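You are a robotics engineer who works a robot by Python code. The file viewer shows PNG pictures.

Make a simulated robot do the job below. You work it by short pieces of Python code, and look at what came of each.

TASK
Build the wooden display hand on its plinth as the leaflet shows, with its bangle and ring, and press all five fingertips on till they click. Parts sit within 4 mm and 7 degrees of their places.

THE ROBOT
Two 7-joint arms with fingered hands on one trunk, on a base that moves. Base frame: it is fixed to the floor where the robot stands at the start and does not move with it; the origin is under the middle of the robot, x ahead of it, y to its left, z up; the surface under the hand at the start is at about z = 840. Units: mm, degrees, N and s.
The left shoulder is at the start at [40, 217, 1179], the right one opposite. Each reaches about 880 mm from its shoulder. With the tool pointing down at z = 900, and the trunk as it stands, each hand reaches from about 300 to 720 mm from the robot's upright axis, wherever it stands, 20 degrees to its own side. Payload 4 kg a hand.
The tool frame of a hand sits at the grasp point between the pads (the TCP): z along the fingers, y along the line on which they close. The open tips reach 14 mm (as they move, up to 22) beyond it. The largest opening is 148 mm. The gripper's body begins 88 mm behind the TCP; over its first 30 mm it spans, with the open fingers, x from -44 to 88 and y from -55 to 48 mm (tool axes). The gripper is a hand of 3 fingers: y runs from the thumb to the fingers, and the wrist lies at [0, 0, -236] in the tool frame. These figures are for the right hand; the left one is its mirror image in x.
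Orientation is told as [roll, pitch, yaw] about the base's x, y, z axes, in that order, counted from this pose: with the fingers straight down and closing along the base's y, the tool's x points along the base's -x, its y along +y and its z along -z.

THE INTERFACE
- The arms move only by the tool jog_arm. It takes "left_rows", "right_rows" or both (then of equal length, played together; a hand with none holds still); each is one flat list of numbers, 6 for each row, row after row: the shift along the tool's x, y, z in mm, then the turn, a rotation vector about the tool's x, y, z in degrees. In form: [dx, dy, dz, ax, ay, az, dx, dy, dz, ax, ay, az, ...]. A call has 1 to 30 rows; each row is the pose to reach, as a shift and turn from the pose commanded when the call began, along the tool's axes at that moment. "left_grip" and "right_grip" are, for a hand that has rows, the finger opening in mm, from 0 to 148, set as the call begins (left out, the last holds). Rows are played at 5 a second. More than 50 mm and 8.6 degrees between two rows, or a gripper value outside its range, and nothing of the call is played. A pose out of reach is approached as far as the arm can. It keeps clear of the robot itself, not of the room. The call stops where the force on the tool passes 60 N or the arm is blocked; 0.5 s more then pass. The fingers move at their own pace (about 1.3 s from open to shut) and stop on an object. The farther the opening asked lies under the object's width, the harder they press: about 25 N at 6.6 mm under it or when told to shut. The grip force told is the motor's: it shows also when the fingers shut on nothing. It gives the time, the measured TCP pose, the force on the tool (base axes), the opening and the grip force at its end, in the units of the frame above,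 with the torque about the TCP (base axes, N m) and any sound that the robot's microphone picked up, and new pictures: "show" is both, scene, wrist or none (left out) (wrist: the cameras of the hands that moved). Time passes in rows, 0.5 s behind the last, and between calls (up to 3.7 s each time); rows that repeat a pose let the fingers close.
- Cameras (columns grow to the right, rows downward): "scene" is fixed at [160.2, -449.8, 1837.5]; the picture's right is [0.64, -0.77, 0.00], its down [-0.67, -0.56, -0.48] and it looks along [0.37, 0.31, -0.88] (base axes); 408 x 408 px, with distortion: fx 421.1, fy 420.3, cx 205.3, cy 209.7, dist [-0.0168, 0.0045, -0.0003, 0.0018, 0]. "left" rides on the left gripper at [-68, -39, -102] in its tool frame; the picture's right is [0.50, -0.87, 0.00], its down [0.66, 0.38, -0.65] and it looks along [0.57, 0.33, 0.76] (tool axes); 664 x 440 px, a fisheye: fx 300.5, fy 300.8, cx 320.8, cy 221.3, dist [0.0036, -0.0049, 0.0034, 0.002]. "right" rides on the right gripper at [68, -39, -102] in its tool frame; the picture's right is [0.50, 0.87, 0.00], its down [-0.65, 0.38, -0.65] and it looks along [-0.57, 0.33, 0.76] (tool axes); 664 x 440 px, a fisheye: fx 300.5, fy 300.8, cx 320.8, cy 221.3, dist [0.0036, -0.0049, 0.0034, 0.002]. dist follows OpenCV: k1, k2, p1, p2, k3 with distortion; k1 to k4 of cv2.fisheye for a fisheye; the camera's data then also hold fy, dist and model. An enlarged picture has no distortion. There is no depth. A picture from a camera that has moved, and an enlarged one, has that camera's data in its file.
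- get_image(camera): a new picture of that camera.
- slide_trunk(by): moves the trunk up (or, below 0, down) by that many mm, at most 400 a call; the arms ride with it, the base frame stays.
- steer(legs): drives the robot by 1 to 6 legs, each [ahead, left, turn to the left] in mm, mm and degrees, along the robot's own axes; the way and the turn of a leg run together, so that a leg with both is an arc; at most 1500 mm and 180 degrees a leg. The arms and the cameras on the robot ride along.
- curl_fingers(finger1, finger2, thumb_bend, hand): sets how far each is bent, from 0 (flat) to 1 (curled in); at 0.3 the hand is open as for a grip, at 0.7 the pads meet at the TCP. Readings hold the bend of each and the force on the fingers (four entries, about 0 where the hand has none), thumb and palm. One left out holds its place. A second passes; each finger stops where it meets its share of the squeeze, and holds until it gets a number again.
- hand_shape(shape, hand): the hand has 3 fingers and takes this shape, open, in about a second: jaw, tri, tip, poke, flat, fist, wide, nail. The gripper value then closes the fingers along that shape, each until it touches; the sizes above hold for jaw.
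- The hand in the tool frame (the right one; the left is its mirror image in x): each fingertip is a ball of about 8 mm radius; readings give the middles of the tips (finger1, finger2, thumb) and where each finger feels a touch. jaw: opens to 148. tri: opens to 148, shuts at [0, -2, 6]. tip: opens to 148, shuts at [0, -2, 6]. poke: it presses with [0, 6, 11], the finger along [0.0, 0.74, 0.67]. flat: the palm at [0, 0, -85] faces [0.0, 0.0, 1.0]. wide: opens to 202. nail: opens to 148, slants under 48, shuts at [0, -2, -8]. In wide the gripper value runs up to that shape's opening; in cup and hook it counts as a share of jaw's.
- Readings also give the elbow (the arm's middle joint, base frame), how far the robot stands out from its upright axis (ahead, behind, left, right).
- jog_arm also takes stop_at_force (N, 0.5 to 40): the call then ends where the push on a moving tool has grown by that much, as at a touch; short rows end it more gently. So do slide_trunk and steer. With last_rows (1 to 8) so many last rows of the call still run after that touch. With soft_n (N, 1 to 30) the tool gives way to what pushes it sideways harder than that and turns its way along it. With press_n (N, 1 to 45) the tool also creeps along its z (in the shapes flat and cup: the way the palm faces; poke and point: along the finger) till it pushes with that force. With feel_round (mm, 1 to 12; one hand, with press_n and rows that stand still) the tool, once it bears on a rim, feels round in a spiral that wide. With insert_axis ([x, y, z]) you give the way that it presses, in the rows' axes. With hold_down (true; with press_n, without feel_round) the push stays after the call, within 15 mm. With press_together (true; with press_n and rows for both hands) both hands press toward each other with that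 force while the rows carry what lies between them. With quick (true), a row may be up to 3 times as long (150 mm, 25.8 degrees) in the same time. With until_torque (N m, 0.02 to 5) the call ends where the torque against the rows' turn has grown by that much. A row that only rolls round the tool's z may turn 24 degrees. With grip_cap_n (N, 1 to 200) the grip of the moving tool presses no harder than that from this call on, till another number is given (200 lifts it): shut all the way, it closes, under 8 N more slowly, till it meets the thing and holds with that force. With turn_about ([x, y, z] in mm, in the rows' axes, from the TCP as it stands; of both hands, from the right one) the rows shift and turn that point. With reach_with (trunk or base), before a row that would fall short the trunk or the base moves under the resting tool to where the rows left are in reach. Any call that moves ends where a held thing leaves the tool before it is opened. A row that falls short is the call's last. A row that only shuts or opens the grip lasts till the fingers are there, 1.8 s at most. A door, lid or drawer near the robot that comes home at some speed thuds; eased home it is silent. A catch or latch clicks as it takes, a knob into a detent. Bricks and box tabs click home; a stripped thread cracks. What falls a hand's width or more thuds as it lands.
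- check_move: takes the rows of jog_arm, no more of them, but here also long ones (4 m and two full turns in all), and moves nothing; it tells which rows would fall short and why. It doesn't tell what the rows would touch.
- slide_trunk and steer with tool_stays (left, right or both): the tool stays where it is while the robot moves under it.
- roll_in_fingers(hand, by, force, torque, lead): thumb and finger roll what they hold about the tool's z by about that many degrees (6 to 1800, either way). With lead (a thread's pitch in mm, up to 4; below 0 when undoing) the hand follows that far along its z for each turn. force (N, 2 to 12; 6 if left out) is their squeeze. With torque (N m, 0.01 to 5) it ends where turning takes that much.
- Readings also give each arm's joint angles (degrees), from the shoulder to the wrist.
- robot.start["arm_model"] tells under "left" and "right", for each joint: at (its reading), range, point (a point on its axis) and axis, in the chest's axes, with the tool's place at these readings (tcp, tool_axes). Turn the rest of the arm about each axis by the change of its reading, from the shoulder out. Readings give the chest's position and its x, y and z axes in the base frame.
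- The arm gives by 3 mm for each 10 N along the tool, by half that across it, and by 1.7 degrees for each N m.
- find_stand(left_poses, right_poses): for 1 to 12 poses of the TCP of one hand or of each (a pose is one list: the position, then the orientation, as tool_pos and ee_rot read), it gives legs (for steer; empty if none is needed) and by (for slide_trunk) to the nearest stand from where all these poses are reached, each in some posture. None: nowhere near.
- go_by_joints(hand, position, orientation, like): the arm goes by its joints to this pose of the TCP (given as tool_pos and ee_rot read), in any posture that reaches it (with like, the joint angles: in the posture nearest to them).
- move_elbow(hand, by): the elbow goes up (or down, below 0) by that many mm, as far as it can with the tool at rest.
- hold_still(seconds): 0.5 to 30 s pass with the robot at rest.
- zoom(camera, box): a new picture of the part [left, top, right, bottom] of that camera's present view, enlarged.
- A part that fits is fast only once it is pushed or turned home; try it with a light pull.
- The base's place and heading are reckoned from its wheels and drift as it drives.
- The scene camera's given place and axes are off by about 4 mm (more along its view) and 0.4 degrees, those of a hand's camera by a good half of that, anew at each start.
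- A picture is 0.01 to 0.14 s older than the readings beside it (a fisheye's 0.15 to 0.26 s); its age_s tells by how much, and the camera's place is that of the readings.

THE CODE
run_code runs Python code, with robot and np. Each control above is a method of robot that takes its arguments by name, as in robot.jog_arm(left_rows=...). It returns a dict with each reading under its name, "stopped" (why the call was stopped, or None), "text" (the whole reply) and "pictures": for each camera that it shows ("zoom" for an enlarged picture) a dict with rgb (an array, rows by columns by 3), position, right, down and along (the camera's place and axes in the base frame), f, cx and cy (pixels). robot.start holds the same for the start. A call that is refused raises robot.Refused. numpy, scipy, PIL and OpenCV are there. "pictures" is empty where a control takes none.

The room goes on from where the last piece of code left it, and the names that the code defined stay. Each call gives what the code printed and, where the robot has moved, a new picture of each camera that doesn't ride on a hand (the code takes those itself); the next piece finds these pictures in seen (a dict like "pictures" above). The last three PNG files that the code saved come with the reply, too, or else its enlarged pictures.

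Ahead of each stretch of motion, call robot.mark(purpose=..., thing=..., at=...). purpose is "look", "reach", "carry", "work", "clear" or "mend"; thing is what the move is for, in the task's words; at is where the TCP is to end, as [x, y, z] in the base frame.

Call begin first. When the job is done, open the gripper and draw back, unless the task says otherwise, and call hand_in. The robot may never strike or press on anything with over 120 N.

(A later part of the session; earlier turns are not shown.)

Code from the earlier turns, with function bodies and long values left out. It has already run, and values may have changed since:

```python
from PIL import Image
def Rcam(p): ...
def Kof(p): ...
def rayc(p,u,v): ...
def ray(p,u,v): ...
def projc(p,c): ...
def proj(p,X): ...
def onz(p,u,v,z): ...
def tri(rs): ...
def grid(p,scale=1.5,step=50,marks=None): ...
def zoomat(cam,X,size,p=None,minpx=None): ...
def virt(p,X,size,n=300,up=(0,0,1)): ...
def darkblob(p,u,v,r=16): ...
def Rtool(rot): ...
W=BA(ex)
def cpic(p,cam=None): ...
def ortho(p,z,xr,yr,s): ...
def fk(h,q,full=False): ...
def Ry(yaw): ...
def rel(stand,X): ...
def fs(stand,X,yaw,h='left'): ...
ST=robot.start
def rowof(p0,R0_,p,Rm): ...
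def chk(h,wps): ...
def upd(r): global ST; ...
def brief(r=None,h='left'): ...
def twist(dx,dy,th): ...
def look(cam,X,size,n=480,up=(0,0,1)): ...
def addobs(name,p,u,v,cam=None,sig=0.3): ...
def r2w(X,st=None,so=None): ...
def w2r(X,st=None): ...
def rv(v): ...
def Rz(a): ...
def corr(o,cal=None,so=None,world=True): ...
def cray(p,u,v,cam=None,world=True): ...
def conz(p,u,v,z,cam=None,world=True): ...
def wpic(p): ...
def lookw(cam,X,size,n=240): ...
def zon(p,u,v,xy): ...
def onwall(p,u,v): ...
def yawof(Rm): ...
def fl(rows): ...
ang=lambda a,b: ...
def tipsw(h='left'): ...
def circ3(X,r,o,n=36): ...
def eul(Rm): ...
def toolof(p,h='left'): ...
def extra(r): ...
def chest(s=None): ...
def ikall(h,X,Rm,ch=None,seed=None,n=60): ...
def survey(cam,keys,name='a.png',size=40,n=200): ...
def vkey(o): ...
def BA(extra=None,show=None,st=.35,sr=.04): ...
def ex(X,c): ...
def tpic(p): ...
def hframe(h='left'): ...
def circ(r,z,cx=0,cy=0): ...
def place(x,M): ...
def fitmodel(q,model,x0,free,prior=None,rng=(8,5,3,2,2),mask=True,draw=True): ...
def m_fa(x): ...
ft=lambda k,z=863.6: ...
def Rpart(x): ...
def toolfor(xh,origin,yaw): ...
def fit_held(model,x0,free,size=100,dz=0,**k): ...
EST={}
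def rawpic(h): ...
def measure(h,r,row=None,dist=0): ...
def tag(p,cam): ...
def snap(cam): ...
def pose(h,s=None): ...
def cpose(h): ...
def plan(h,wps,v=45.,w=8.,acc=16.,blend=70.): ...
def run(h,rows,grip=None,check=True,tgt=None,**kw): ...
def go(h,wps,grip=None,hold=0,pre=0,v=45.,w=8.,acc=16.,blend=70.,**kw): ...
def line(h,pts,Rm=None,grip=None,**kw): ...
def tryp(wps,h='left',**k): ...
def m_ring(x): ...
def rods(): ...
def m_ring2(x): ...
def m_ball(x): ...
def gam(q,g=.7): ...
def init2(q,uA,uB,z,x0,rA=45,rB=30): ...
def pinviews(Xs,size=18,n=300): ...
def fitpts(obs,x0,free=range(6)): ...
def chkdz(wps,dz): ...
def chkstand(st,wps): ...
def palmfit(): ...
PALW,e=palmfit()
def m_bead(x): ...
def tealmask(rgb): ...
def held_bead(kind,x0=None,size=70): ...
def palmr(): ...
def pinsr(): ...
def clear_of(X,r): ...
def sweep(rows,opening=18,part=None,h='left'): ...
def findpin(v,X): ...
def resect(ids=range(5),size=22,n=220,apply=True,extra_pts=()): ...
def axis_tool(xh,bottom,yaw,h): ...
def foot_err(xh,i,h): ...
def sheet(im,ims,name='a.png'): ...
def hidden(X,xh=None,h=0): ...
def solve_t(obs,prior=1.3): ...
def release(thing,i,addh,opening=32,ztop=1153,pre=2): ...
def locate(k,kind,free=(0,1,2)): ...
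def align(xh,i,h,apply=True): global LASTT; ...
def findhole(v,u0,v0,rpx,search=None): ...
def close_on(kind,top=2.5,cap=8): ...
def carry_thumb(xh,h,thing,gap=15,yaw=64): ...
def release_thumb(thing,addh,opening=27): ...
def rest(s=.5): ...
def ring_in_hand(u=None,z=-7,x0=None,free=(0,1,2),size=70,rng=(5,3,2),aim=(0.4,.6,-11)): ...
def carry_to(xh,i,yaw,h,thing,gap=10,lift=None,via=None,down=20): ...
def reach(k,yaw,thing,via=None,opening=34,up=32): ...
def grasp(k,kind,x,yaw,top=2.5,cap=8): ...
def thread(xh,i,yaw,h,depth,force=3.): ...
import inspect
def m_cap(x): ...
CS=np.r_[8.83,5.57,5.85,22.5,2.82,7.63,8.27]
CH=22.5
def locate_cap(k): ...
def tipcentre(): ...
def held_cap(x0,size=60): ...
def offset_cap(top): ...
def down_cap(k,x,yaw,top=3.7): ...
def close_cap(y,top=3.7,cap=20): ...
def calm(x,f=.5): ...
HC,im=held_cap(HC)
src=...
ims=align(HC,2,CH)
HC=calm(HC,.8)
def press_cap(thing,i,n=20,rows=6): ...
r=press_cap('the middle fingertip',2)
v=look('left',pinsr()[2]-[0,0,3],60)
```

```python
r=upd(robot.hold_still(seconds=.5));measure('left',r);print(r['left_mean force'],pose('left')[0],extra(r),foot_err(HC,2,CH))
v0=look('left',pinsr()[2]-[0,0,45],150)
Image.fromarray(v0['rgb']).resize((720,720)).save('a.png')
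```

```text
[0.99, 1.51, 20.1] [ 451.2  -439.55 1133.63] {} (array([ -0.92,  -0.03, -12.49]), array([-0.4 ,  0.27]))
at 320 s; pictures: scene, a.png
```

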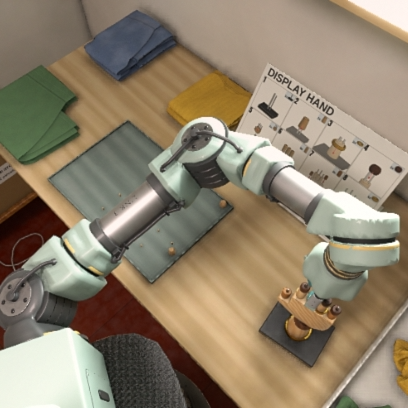

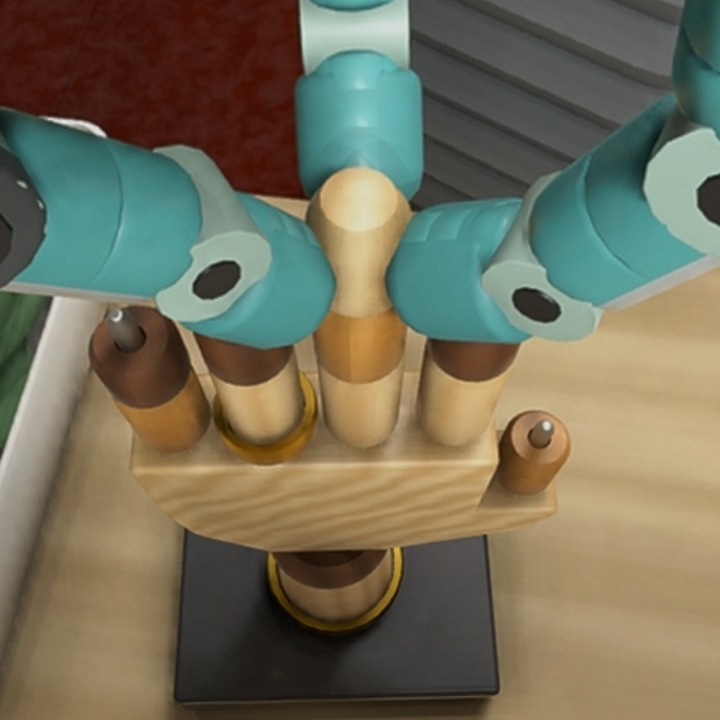

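```python
def tug(thing,i,up=(3,6,8,9.3,9.3,9.3)):
    p,Rm=cpose('left');robot.mark(purpose='work',thing='try '+thing+' with a light pull',at=[float(p[0]),float(p[1]),float(p[2]+3)])
    rows=[np.r_[Rm.T@[0,0,u],0,0,0] for u in up]
    r=upd(robot.jog_arm(left_rows=fl(np.array(rows))));measure('left',r)
    print('t',r['t'],r['stopped'],'F',r['left_force'],'mean',r.get('left_mean force'),'tcp',pose('left')[0],extra(r),foot_err(HC,i,CH));return r
r=tug('the middle fingertip',2)
v1=look('left',pinsr()[2]-[0,0,45],150);v=look('left',pinsr()[2]-[0,0,3],60)
Image.fromarray(np.concatenate([v1['rgb'],v['rgb']],1)).save('a.png')
```

```text
t 321.6 None F [0.6, 1.0, 3.4] mean [0.04, 0.59, 2.96] tcp [ 452.23 -439.95 1135.67] {"left joints allow a turn about the tool's z of": [170.0, -200.0]} (array([  0.04,  -0.34, -10.45]), array([-0.17,  0.02]))
at 322 s; pictures: scene, a.png
```

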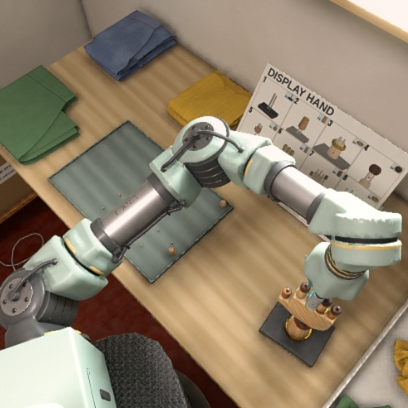

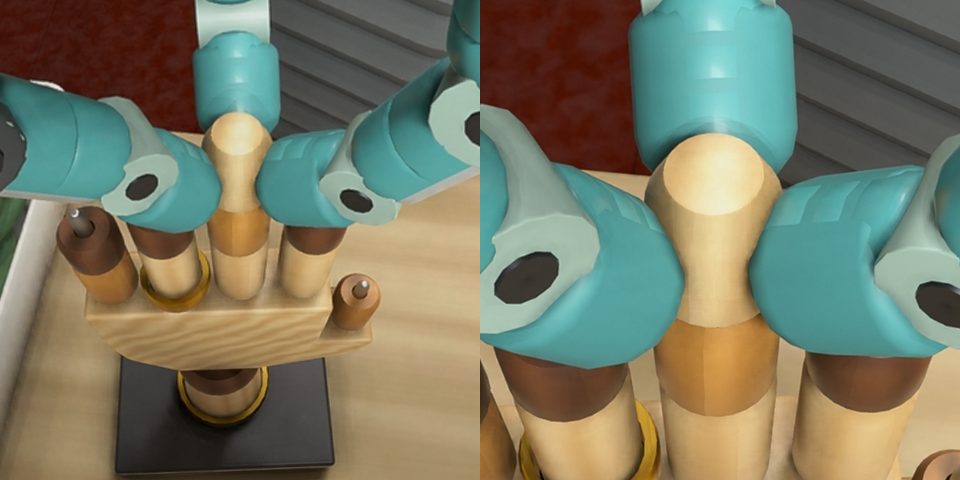

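```python
r=tug('the middle fingertip',2,up=(2,3.5,3.5,3.5))
v1=look('left',pinsr()[2]-[0,0,45],150);v=look('left',pinsr()[2]-[0,0,3],60)
Image.fromarray(np.concatenate([v1['rgb'],v['rgb']],1)).save('a.png')
```

```text
t 322.5 None F [-0.2, 0.0, -2.6] mean [0.01, 0.37, -1.84] tcp [ 452.68 -439.92 1136.28] {"left joints allow a turn about the tool's z of": [170.0, -200.0]} (array([ 0.51, -0.28, -9.84]), array([-0.23, -0.1 ]))
at 323 s; pictures: scene, a.png
```

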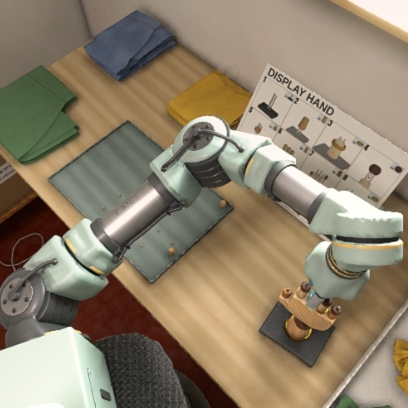

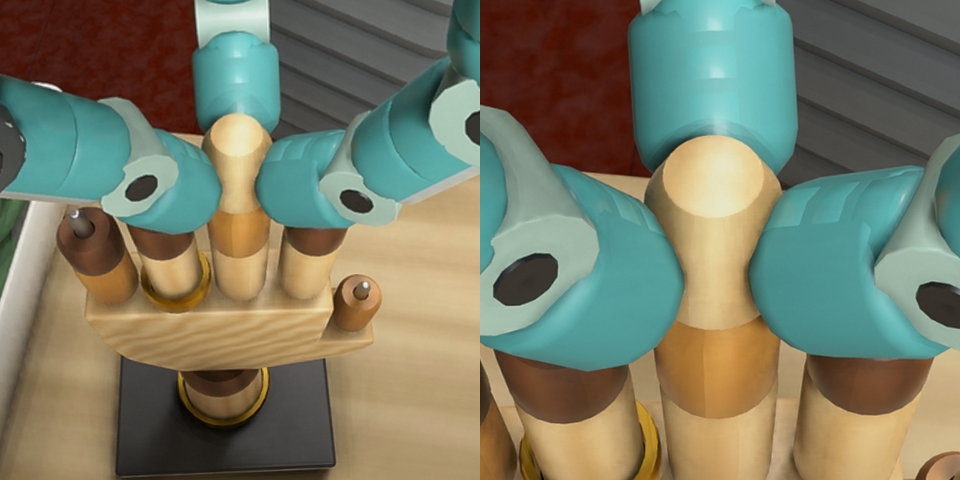

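```python
v=release('the middle fingertip',2,CH,opening=27,pre=3,ztop=1168)
v=look('left',pinsr()[2]-[0,0,25],130)
reach('cap5',4,'the fingertip cap for the ring finger',opening=34,up=30)
rest(.5)
x,e,im0=locate_cap('cap5')
Image.fromarray(np.concatenate([v['rgb'],im0],1)).save('a.png')
```

```text
t 324.9 stop None n 7 tcp [ 451.42 -439.75 1168.77] [-0.09  0.15 34.45] inn [-2.13  0.29  1.31] F [0.1, 0.1, -0.9] w 26.8 gf 0.0 q [111, 22, -81, 85, -123, 138, -10] 
sweep (np.float64(15.1), (0, 0)) 11
t 328.2 stop None n 13 tcp [ 600.36 -402.24  894.25] [-0.09  0.21  3.76] inn [ 1.44 -1.27  0.84] F [0.3, 0.1, -0.3] w 34.4 gf 0.1 q [85, 28, -90, 70, -126, 104, -47] 
located [ 600.88 -400.98  863.56] [1.71 0.21 0.  ] e 0.23 free z [ 1.65  0.24 -0.12] e 0.25
at 329 s; pictures: scene, a.png
```

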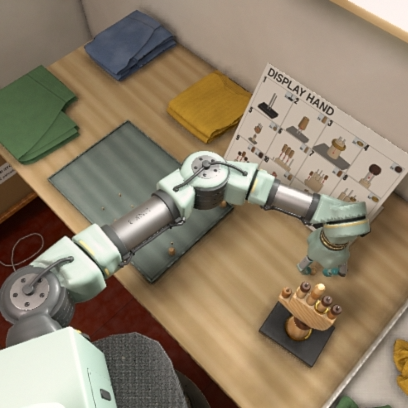

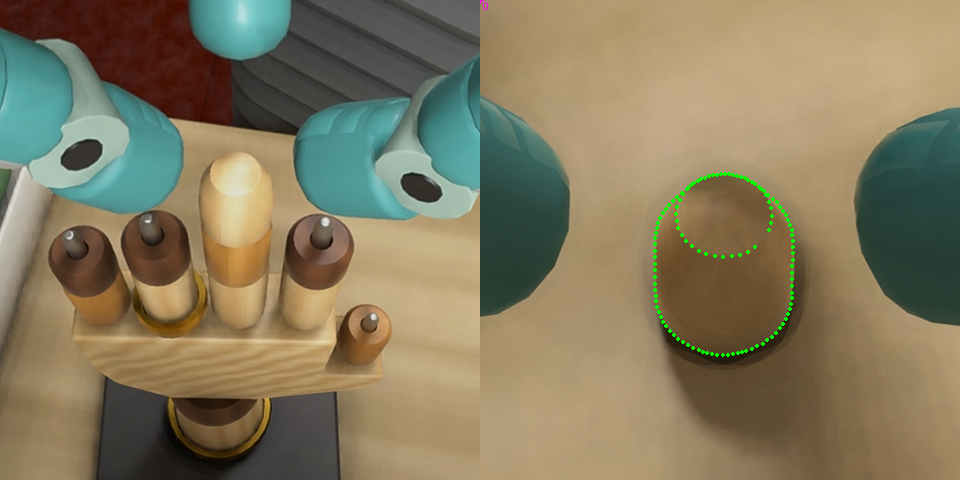

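```python
y,e,im=down_cap('cap5',x,4)
assert e<.7
HC,im2=close_cap(y)
Image.fromarray(np.concatenate([im,im2],1)).save('a.png')
```

```text
t 330.3 stop None n 7 tcp [ 600.34 -400.7   860.18] [ 0.26 -0.14  4.24] inn [-0.37  1.84  0.65] F [-0.1, 0.3, -0.7] w 29.4 gf 0.1 q [82, 27, -90, 69, -127, 101, -46] 
cap in hand frame [0.26 0.74 2.58] e 0.25
t 332.3 stop None n 5 tcp [ 600.19 -400.34  860.32] [ 0.29 -0.15  4.27] inn [-0.34  0.84  0.34] F [0.4, 0.3, 0.4] w 12.7 gf 20.5 q [82, 27, -90, 69, -127, 101, -45] 
[[-12.2, 7.5, 4.8], [11.7, 7.3, 5.0], [-0.8, -11.8, 4.9]] [17.0, 17.2, 0.1, 0.1, 17.0, 0.1]
held [ 0.44  1.81  3.19 -0.8  -0.06] e 0.22 tips [ 0.3   1.51 -4.9  13.32]
at 332 s; pictures: scene, a.png
```

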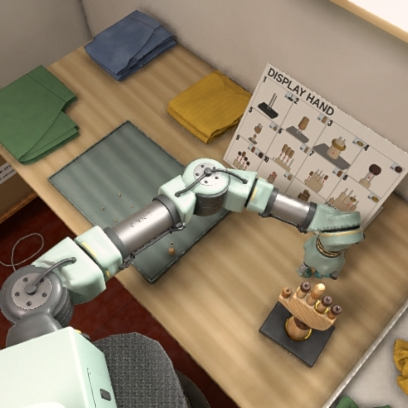

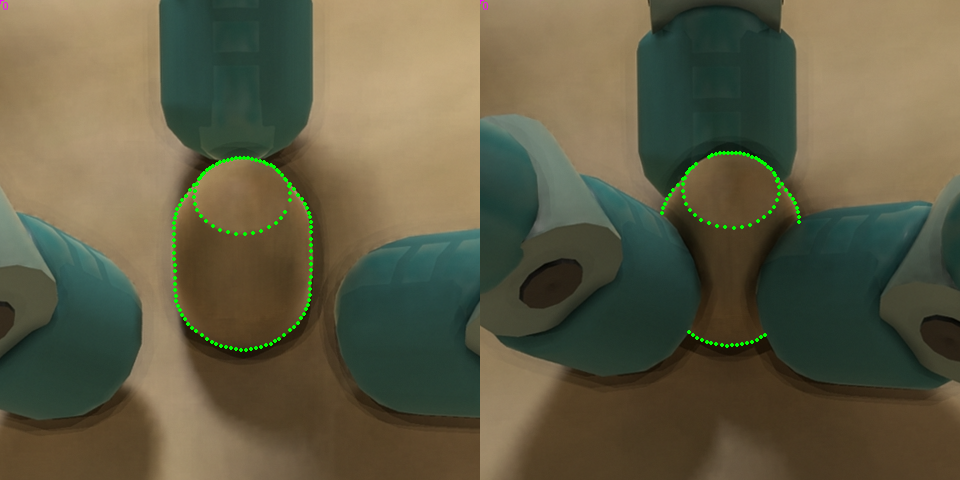

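```python
carry_to(calm(HC),3,4.4,CH,'the fingertip cap onto the ring finger',gap=20,down=10)
rest(.5)
HC,im=held_cap(HC); ims=align(HC,3,CH); sheet(im,ims)
```

```text
sweep (np.float64(6.8), (11, 14)) 12
t 335.9 stop None n 15 tcp [ 452.95 -462.67 1157.65] [0.02 0.15 4.3 ] inn [-1.9   0.75  0.56] F [-0.4, -0.4, -0.6] w 12.7 gf 19.5 q [112, 19, -85, 81, -118, 131, -38] 
held [ 0.42  1.57  3.06 -0.41 -0.47] e 0.24 tips [ 0.86  1.18 -4.43 12.98]
align [-0.27 -0.32  1.24  0.07] pins [3, 4] [0.03 0.12]
foot [-1.4   0.39 21.93] [-0.34  0.33] palm yaw -85.75
at 336 s; pictures: scene, a.png
```

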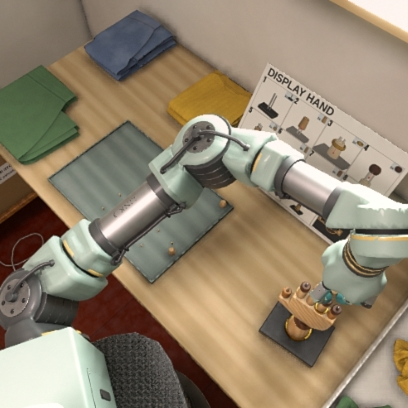

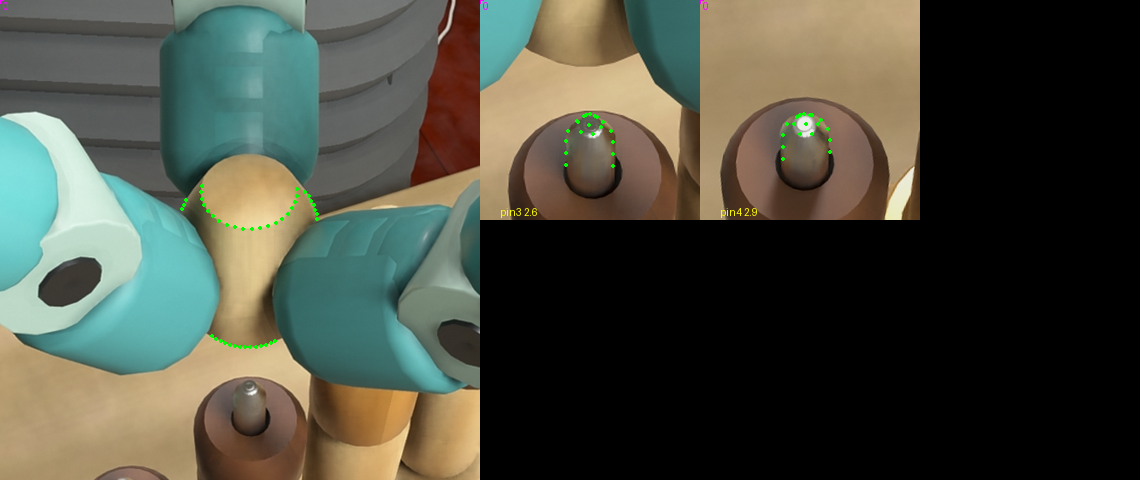

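```python
r=thread(HC,3,4.3,CH,10.5)
print(foot_err(HC,3,CH))
v=look('left',pinsr()[3]-[0,0,0],60);Image.fromarray(v['rgb']).resize((720,720)).save('a.png')
```

```text
t 338.8 stop stopped in row 8 (left hand): the force on the tool changed by as much as was asked; the commanded pose now lies on the row's line, as far along as the tool got n 8 tcp [ 456.03 -462.43 1131.78] [0.58 0.63 4.3 ] inn [0. 0. 0.] F [0.0, -0.4, -2.0] w 12.7 gf 20.1 q [109, 19, -84, 83, -120, 131, -37] {'stopped in row 8 (left hand)': "the force on the tool changed by as much as was asked; the commanded pose now lies on the row's line, as far along as the tool got"}
(array([ 1.42,  0.84, -5.54]), array([ 0.18, -0.16]))
at 339 s; pictures: scene, a.png
```

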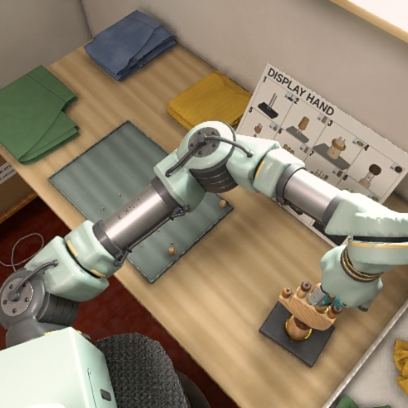

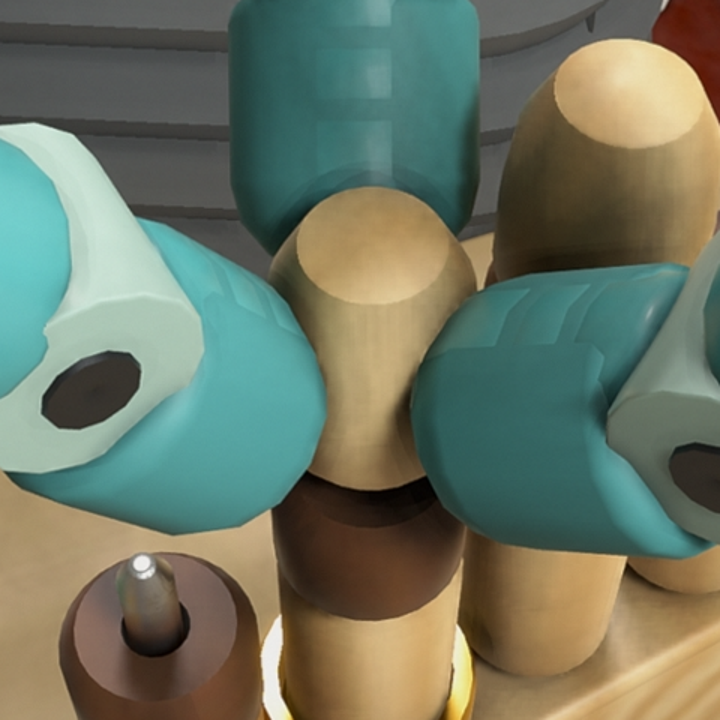

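```python
r=press_cap('the ring fingertip',3)
v=look('left',pinsr()[3]-[0,0,0],60);Image.fromarray(v['rgb']).resize((720,720)).save('a.png')
```

```text
t 340.3 stop None n 6 tcp [ 455.16 -463.19 1124.92] [-0.07  0.24  4.32] inn [0. 0. 0.] F [0.5, -0.9, 19.3] w 13.3 gf 20.0 q [108, 19, -84, 84, -121, 129, -36] {'heard': 'snap'}
t: 340.3
 ['heard: snap'] [-0.03, -1.13, 10.47] (array([  0.7 ,  -0.13, -12.42]), array([-0.26,  0.46]))
at 340 s; pictures: scene, a.png
```

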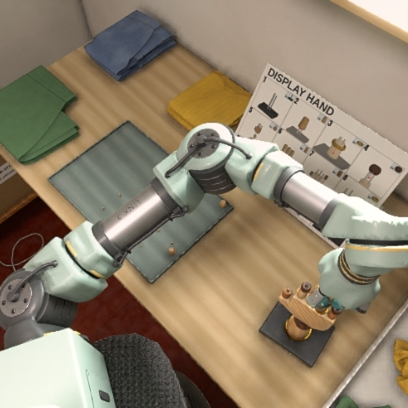

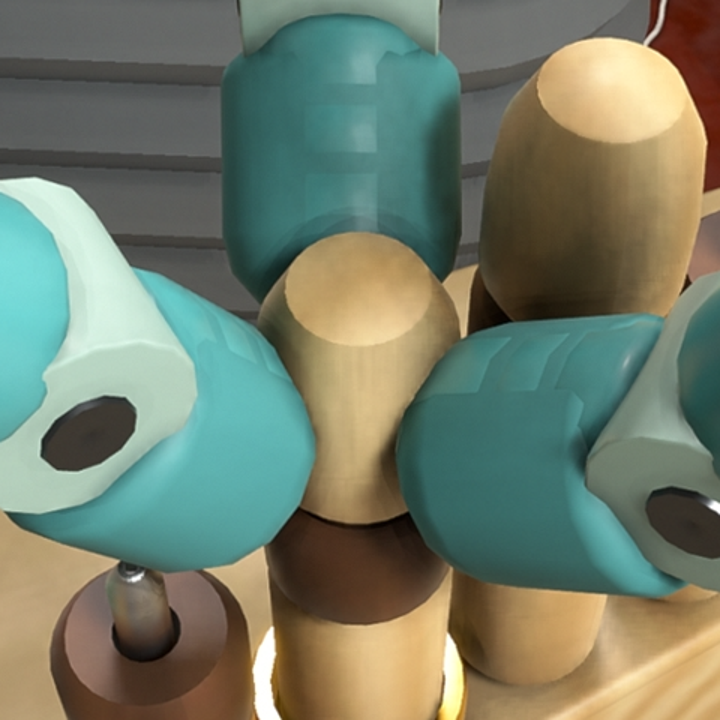

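```python
r=tug('the ring fingertip',3,up=(4,8,11,12.5,12.5,12.5))
va=look('left',pinsr()[3]-[0,0,0],60)
Image.fromarray(va['rgb']).save('a.png')
assert r['left_force'][2]<-.8
v=release('the ring fingertip',3,CH,opening=27,pre=3,ztop=1168)
v=look('left',pinsr()[3]-[0,0,20],130)
reach('cap3',64,'the fingertip cap for the index finger',opening=34,up=30)
rest(.5)
x,e,im0=locate_cap('cap3')
v2=look('left',w2r(W['cap3'])-[0,0,20],130)
Image.fromarray(np.concatenate([np.concatenate([va['rgb'],v['rgb']],1),np.concatenate([im0,v2['rgb']],1)],0)).save('a.png')
```

```text
t 341.5 None F [-1.0, 0.2, -1.3] mean [0.17, -0.01, -1.09] tcp [ 455.3  -463.85 1126.92] {"left joints allow a turn about the tool's z of": [140.0, -230.0]} (array([  0.7,  -0.6, -10.4]), array([ 0.12, -0.08]))
t 344.2 stop None n 8 tcp [ 454.89 -463.32 1168.95] [-0.03  0.08  4.27] inn [-0.68  0.89  1.59] F [1.6, 0.3, 0.2] w 27.6 gf 0.0 q [114, 18, -86, 79, -118, 132, -40] 
sweep (np.float64(16.4), (1, 8)) 14
t 348.4 stop None n 16 tcp [415.21 -99.17 900.79] [-0.3  -0.04 63.96] inn [ 2.58 -0.16  1.29] F [0.6, 0.7, -0.2] w 35.6 gf 0.1 q [71, 84, -80, 138, -131, 103, 27] 
located [412.95 -97.98 869.64] [0.05 1.04 0.  ] e 0.25 free z [ 0.01  1.02 -0.07] e 0.24
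at 349 s; pictures: scene, a.png
```

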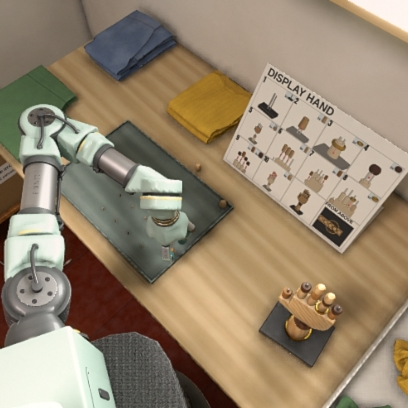

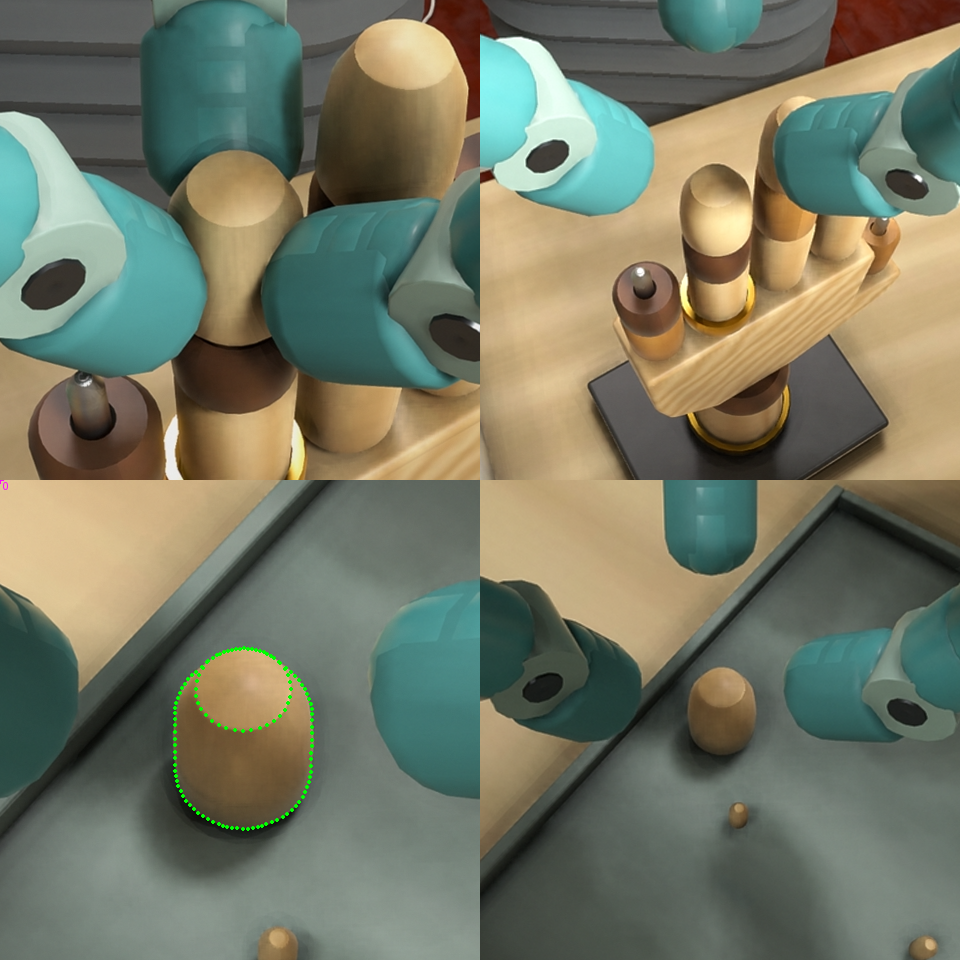

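```python
q=cpic(v2)
a=onz(q,620-480,740-480,853);b=onz(q,790-480,565-480,853);pg=onz(q,738-480,808-480,853)
print(a,b,pg,pg-x[:3])
n=np.array([-(b-a)[1],(b-a)[0]]);n/=np.linalg.norm(n)
for ang in (94,214,334):
    e_=np.array([np.cos(np.radians(ang)),np.sin(np.radians(ang))]);c=x[:2]+e_*21
    print(ang,'rim',abs((c-a[:2])@n),'peg',np.linalg.norm(c-pg[:2]))
```

```text
[ 432.41 -116.43  853.  ] [ 358.08 -108.95  853.  ] [431.39 -81.05 853.  ] [ 18.44  16.92 -16.64]
94 rim 37.10941816882777 peg 20.30946051889308
214 rim 2.9848486144068778 peg 45.90264515803681
334 rim 9.143679143347313 peg 26.132256176265972
at 349 s; pictures: none, as the robot has not moved
```

```python
y,e,im=down_cap('cap3',x,55,top=1.0)
p,H=hframe();v2=look('left',p-[0,0,12],90)
Image.fromarray(np.concatenate([im,v2['rgb']],1)).save('a.png')
print(ST['left_finger forces'],ST['left_fingertips'],ST.get('left_mean force'))
```

```text
t 350.4 stop None n 7 tcp [412.3  -97.98 868.76] [ 0.23 -0.09 55.01] inn [-1.86  1.36  0.24] F [0.5, -0.9, 0.6] w 28.6 gf 0.0 q [67, 83, -83, 138, -134, 98, 21] 
cap in hand frame [-0.05 -0.99  0.29] e 0.26
[0.1, 0.1, 0.1, 0.0, 0.0, 0.1] [[-19.2, 10.9, 5.7], [20.1, 10.9, 5.9], [0.2, -23.3, 5.5]] [0.22, 0.07, 0.05]
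at 350 s; pictures: scene, a.png
```

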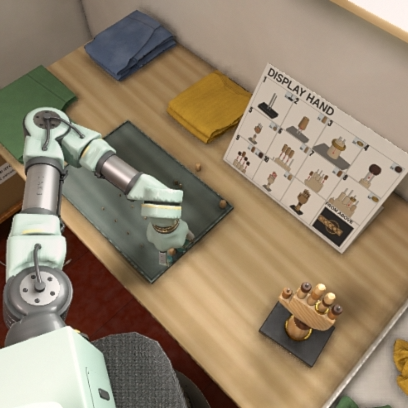

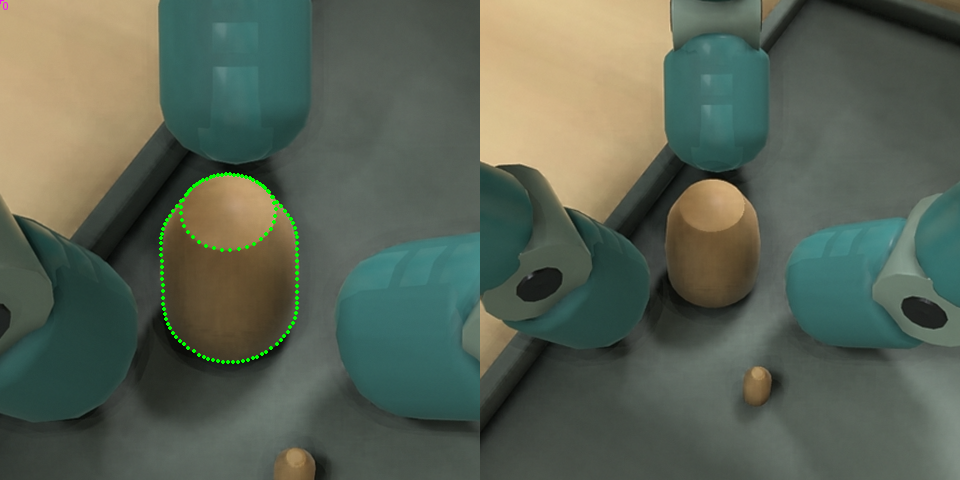

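```python
def close_cap(y,top=3.7,cap=20,f=.7):
    p,H=hframe();d=np.array([(y[0]-.3)*f,(y[1]-.6)*f,(y[2]-top)]);assert np.linalg.norm(d)<4.5
    if np.linalg.norm(d[:2])<.6 and abs(d[2])<.9:d*=0
    r=line('left',[p+H@d]*5,grip=0,grip_cap_n=cap);print(r['left_fingertips'],r['left_finger forces'])
    return held_cap(np.r_[0,.8,y[2]-d[2],0,0,0,CS])
HC,im2=close_cap(y,top=1.7)
print(ST['left_touch'],ST.get('left_mean force'))
Image.fromarray(im2).resize((720,720)).save('a.png')
```

```text
t 352.0 stop None n 5 tcp [413.16 -98.4  866.74] [ 0.23 -0.14 55.09] inn [ 0.24  0.96 -1.39] F [1.0, 0.4, 0.7] w 12.7 gf 13.6 q [66, 82, -83, 137, -134, 97, 21] 
[[-10.9, 6.5, 4.7], [13.3, 7.1, 4.6], [0.4, -13.0, 4.8]] [12.8, 12.7, 0.1, 0.1, 12.8, 0.1]
held [-0.91  0.95  3.14 -0.2   1.9 ] e 0.24 tips [-1.35  0.58 -4.7  13.61]
[[-6.3, 4.2, 6.0], [8.1, 4.6, 6.5], [0.6, -8.3, 6.7]] [0.19, 0.0, 0.67]
at 352 s; pictures: scene, a.png
```

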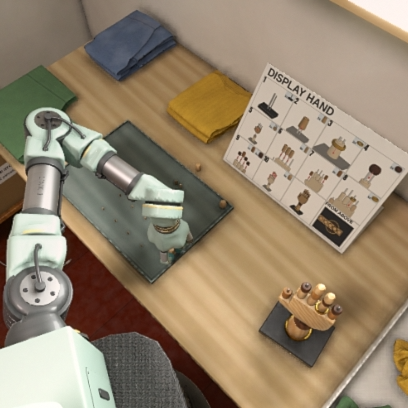

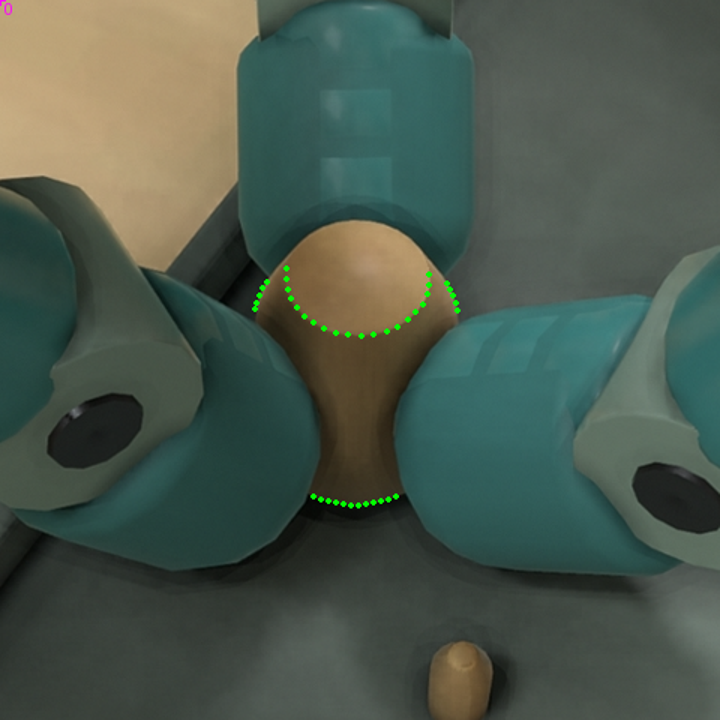

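```python
carry_to(calm(HC),1,64.4,CH,'the fingertip cap onto the index finger',gap=20,down=10)
rest(.5)
HC,im=held_cap(HC); ims=align(HC,1,CH); sheet(im,ims)
```

```text
sweep (np.float64(6.2), (13, 14)) 14
t 356.4 stop None n 17 tcp [ 453.34 -416.82 1159.11] [-0.03 -0.66 64.36] inn [0.24 0.14 2.09] F [-0.3, -0.2, 0.6] w 13.6 gf 14.3 q [110, 25, -80, 90, -124, 139, 20] 
held [-0.86  0.78  2.95 -0.94  2.24] e 0.24 tips [-2.48 -0.15 -5.2  13.02]
align [-0.81  1.12  0.01 -0.34] pins [0, 1] [0.02 0.  ]
foot [-0.43  0.83 21.81] [-0.19  1.83] palm yaw -86.09
at 357 s; pictures: scene, a.png
```

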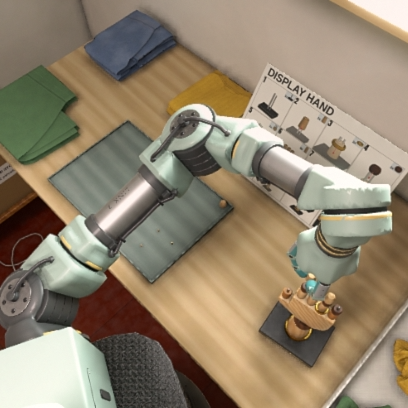

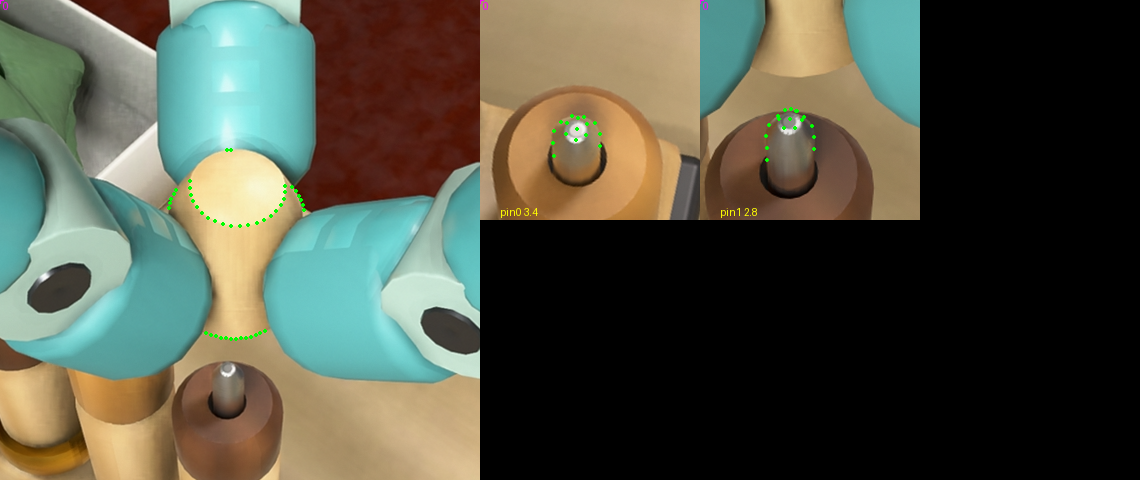

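```python
HC=calm(HC,.8)
r=thread(HC,1,64.2,CH,10.5)
print(foot_err(HC,1,CH))
v=look('left',pinsr()[1]-[0,0,0],60);Image.fromarray(v['rgb']).resize((720,720)).save('a.png')
```

```text
t 359.3 stop stopped in row 8 (left hand): the force on the tool changed by as much as was asked; the commanded pose now lies on the row's line, as far along as the tool got n 8 tcp [ 453.6  -417.92 1130.98] [ 0.67 -2.09 64.33] inn [0. 0. 0.] F [-0.8, -0.4, -2.0] w 13.5 gf 18.1 q [107, 25, -81, 91, -125, 137, 22] {'stopped in row 8 (left hand)': "the force on the tool changed by as much as was asked; the commanded pose now lies on the row's line, as far along as the tool got"}
(array([ 0.65, -0.82, -6.48]), array([-0.2 , -0.22]))
at 359 s; pictures: scene, a.png
```

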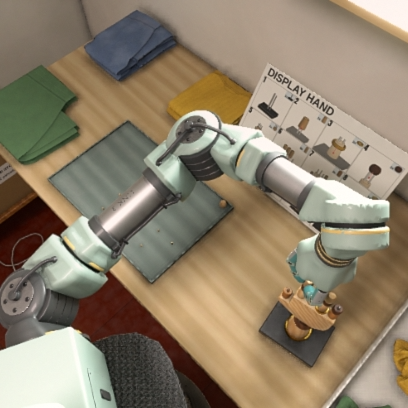

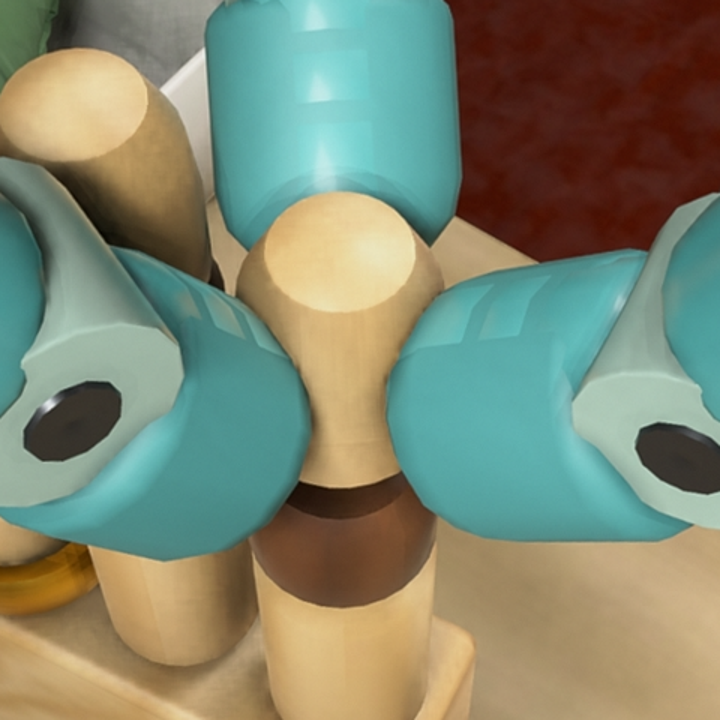

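```python
r=press_cap('the index fingertip',1)
v=look('left',pinsr()[1]-[0,0,0],60);Image.fromarray(v['rgb']).resize((720,720)).save('a.png')
snap('scene')
ims=[look('scene',np.array(W[k])+[4,-8,-10],90,480)['rgb'] for k in ['cap1','cap2']]
Image.fromarray(np.concatenate(ims,1)).save('b.png')
```

```text
t 360.9 stop None n 6 tcp [ 451.79 -417.18 1125.1 ] [ 0.33 -1.83 64.38] inn [0. 0. 0.] F [0.6, 3.7, 20.1] w 13.6 gf 20.7 q [106, 25, -81, 92, -126, 136, 23] {'heard': 'snap'}
t: 360.9
 ['heard: snap'] [-0.07, 2.12, 10.5] (array([ -1.09,  -0.21, -12.35]), array([-0.4 ,  0.15]))
at 361 s; pictures: scene, a.png, b.png
```

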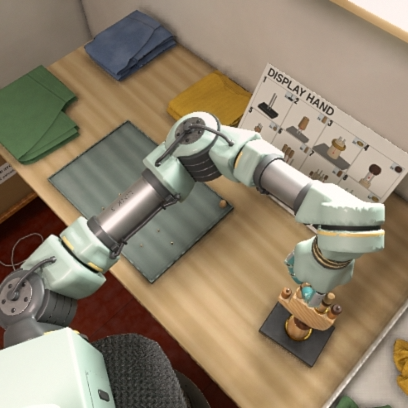

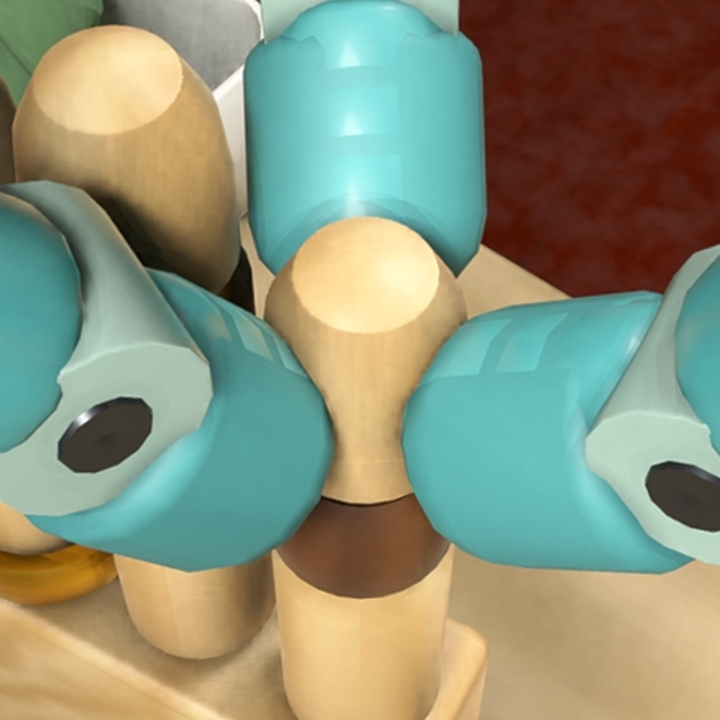

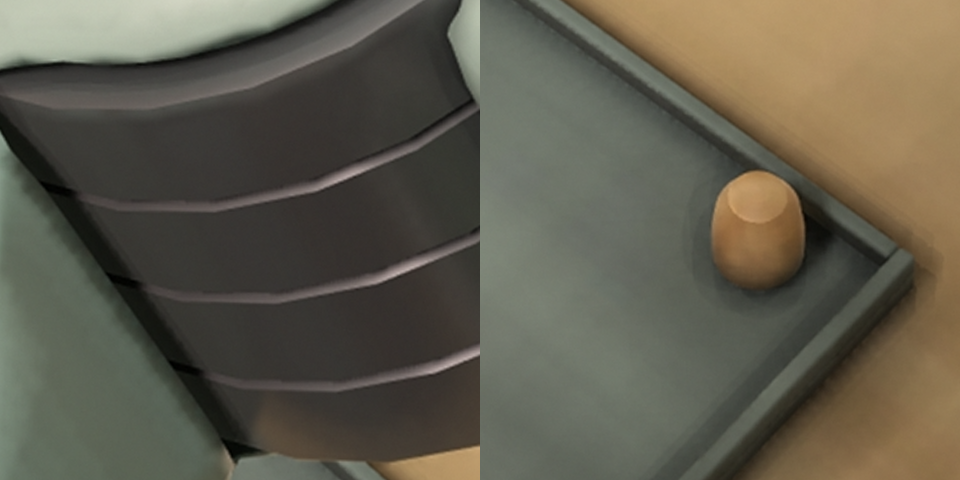

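```python
v=look('scene',np.array(W['cap2'])+[4,-8,-10],90,800);q=wpic(v)
Image.fromarray(grid(q,1,50,[proj(q,np.array(W['cap2'])),proj(q,np.array(W['cap2'])-[0,0,22.9])])).save('a.png');qq=q
```

```text
at 361 s; pictures: a.png
```

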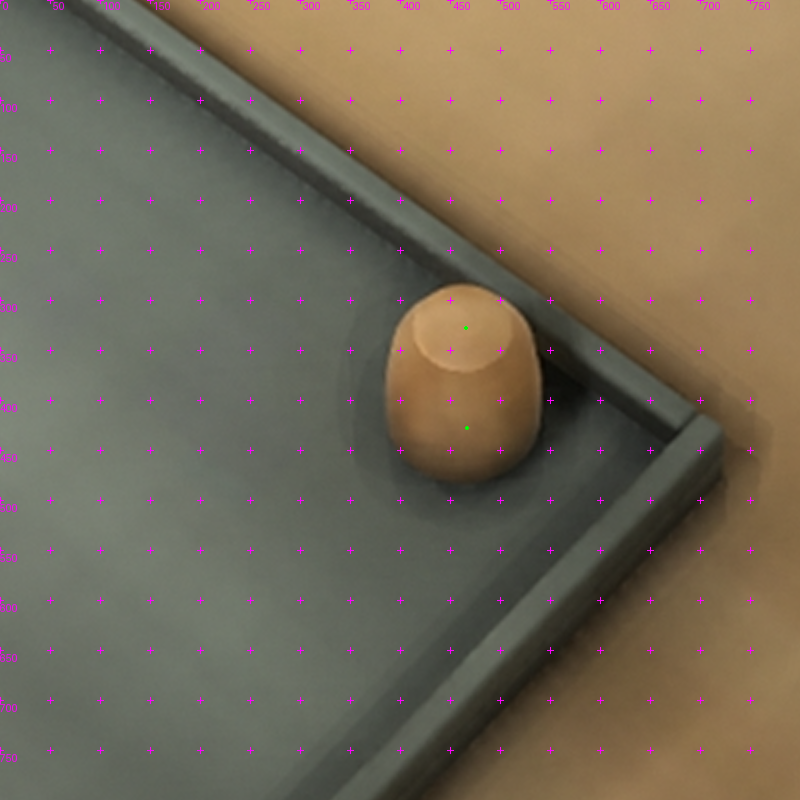

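```python
for a,b in [((300,165),(675,425)),((690,420),(335,795))]:
    A=onz(qq,*a,853);B=onz(qq,*b,853);n=np.array([-(B-A)[1],(B-A)[0]]);n/=np.linalg.norm(n);d=(A[:2]-np.array(W['cap2'])[:2])@n
    print('rim dist',abs(d),'bearing',np.degrees(np.arctan2(*(n*np.sign(d))[::-1])))
r=tug('the index fingertip',1,up=(4,8,11,12.8,12.8,12.8))
va=look('left',pinsr()[1]-[0,0,0],60)
Image.fromarray(va['rgb']).save('a.png')
assert r['left_force'][2]<-.5 or r['left_mean force'][2]<-.5
v=release('the index fingertip',1,CH,opening=27,pre=3,ztop=1168)
v=look('left',pinsr()[1]-[0,0,20],130)
reach('cap1',4,'the fingertip cap for the little finger',opening=34,up=30)
rest(.5)
x,e,im0=locate_cap('cap1')
v2=look('left',w2r(W['cap1'])-[0,0,20],130)
Image.fromarray(np.concatenate([np.concatenate([va['rgb'],v['rgb']],1),np.concatenate([im0,v2['rgb']],1)],0)).save('a.png')
```

```text
rim dist 12.294100464050453 bearing -2.883918280420655
rim dist 21.062443789834983 bearing -93.98083911259836
t 362.3 None F [-0.1, -1.2, -1.5] mean [0.33, -0.33, -1.76] tcp [ 453.64 -416.43 1128.34] {"left joints allow a turn about the tool's z of": [200.0, -170.0]} (array([ 0.71,  0.66, -9.13]), array([-0.29, -0.21]))
t 365.3 stop None n 8 tcp [ 453.41 -416.71 1167.96] [ 0.29  0.14 64.39] inn [-0.37 -0.46 -0.06] F [0.4, -0.5, -0.8] w 28.3 gf 0.1 q [111, 25, -81, 88, -123, 138, 20] 
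sweep (np.float64(17.1), (0, 0)) 16
t 369.8 stop None n 18 tcp [656.23  18.32 891.77] [-0.07  0.49  4.06] inn [ 1.71 -2.01 -1.94] F [-0.8, 0.0, -0.4] w 35.7 gf 0.1 q [92, 74, -104, 74, -114, 95, -85] 
located [655.16  21.27 863.56] [0.5 1.1 0. ] e 0.26 free z [ 0.47  1.11 -0.07] e 0.25
at 370 s; pictures: scene, a.png
```

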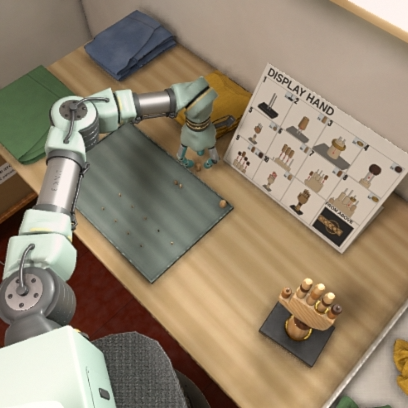

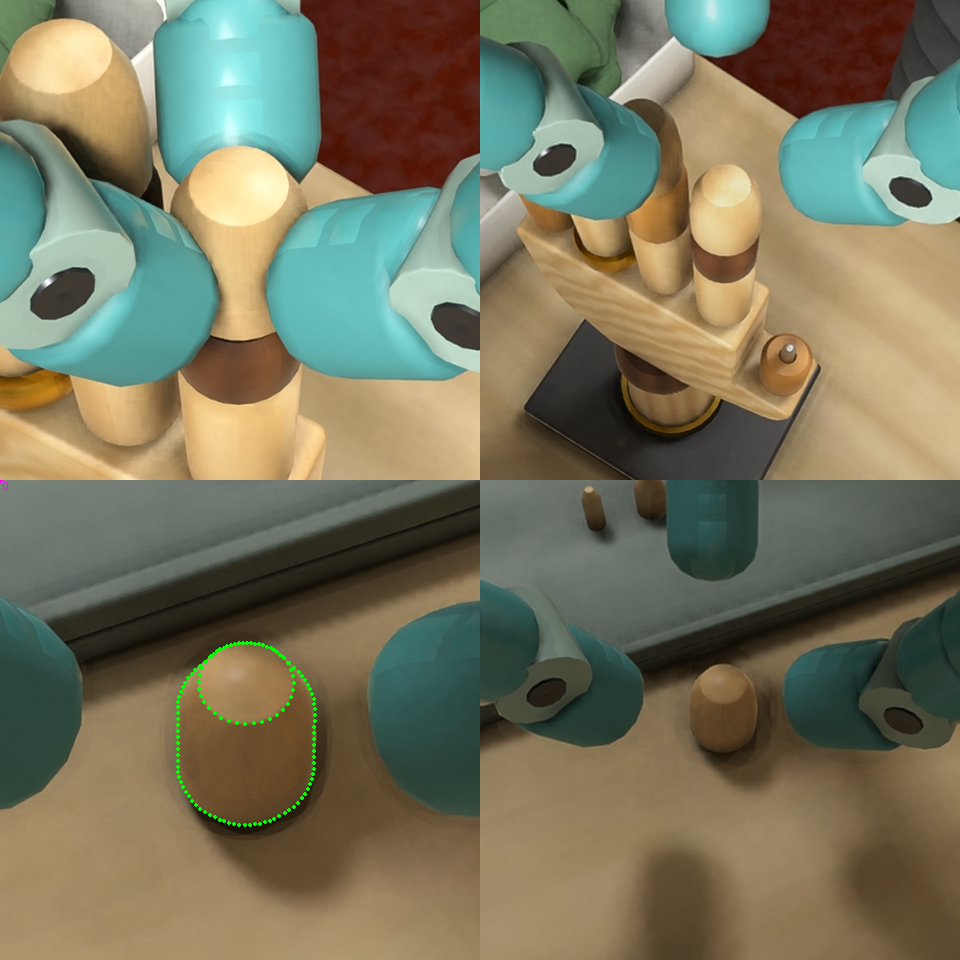

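```python
X=w2r(W['cap1']);q=cpic(look('left',X-[0,0,10],60))
for a,b,z in [((85,185),(478,57),841),((60,142),(440,12),853)]:
    A=onz(q,*a,z);B=onz(q,*b,z);n=np.array([-(B-A)[1],(B-A)[0]]);n/=np.linalg.norm(n);d=(A[:2]-x[:2])@n
    print('wall dist',abs(d),'bearing',np.degrees(np.arctan2(*(n*np.sign(d))[::-1])))
print(extra(ST)); print([j['range'] for j in robot.start['arm_model']['left']['joints']] if 'joints' in robot.start['arm_model']['left'] else robot.start['arm_model']['left'].keys())
```

```text
wall dist 23.757479689917417 bearing 175.23167525265487
wall dist 23.920340421713945 bearing 176.74022151168597
{}
dict_keys(['at', 'range', 'point', 'axis', 'slides', 'tcp', 'tool_axes'])
at 370 s; pictures: 1157_zoom.png
```

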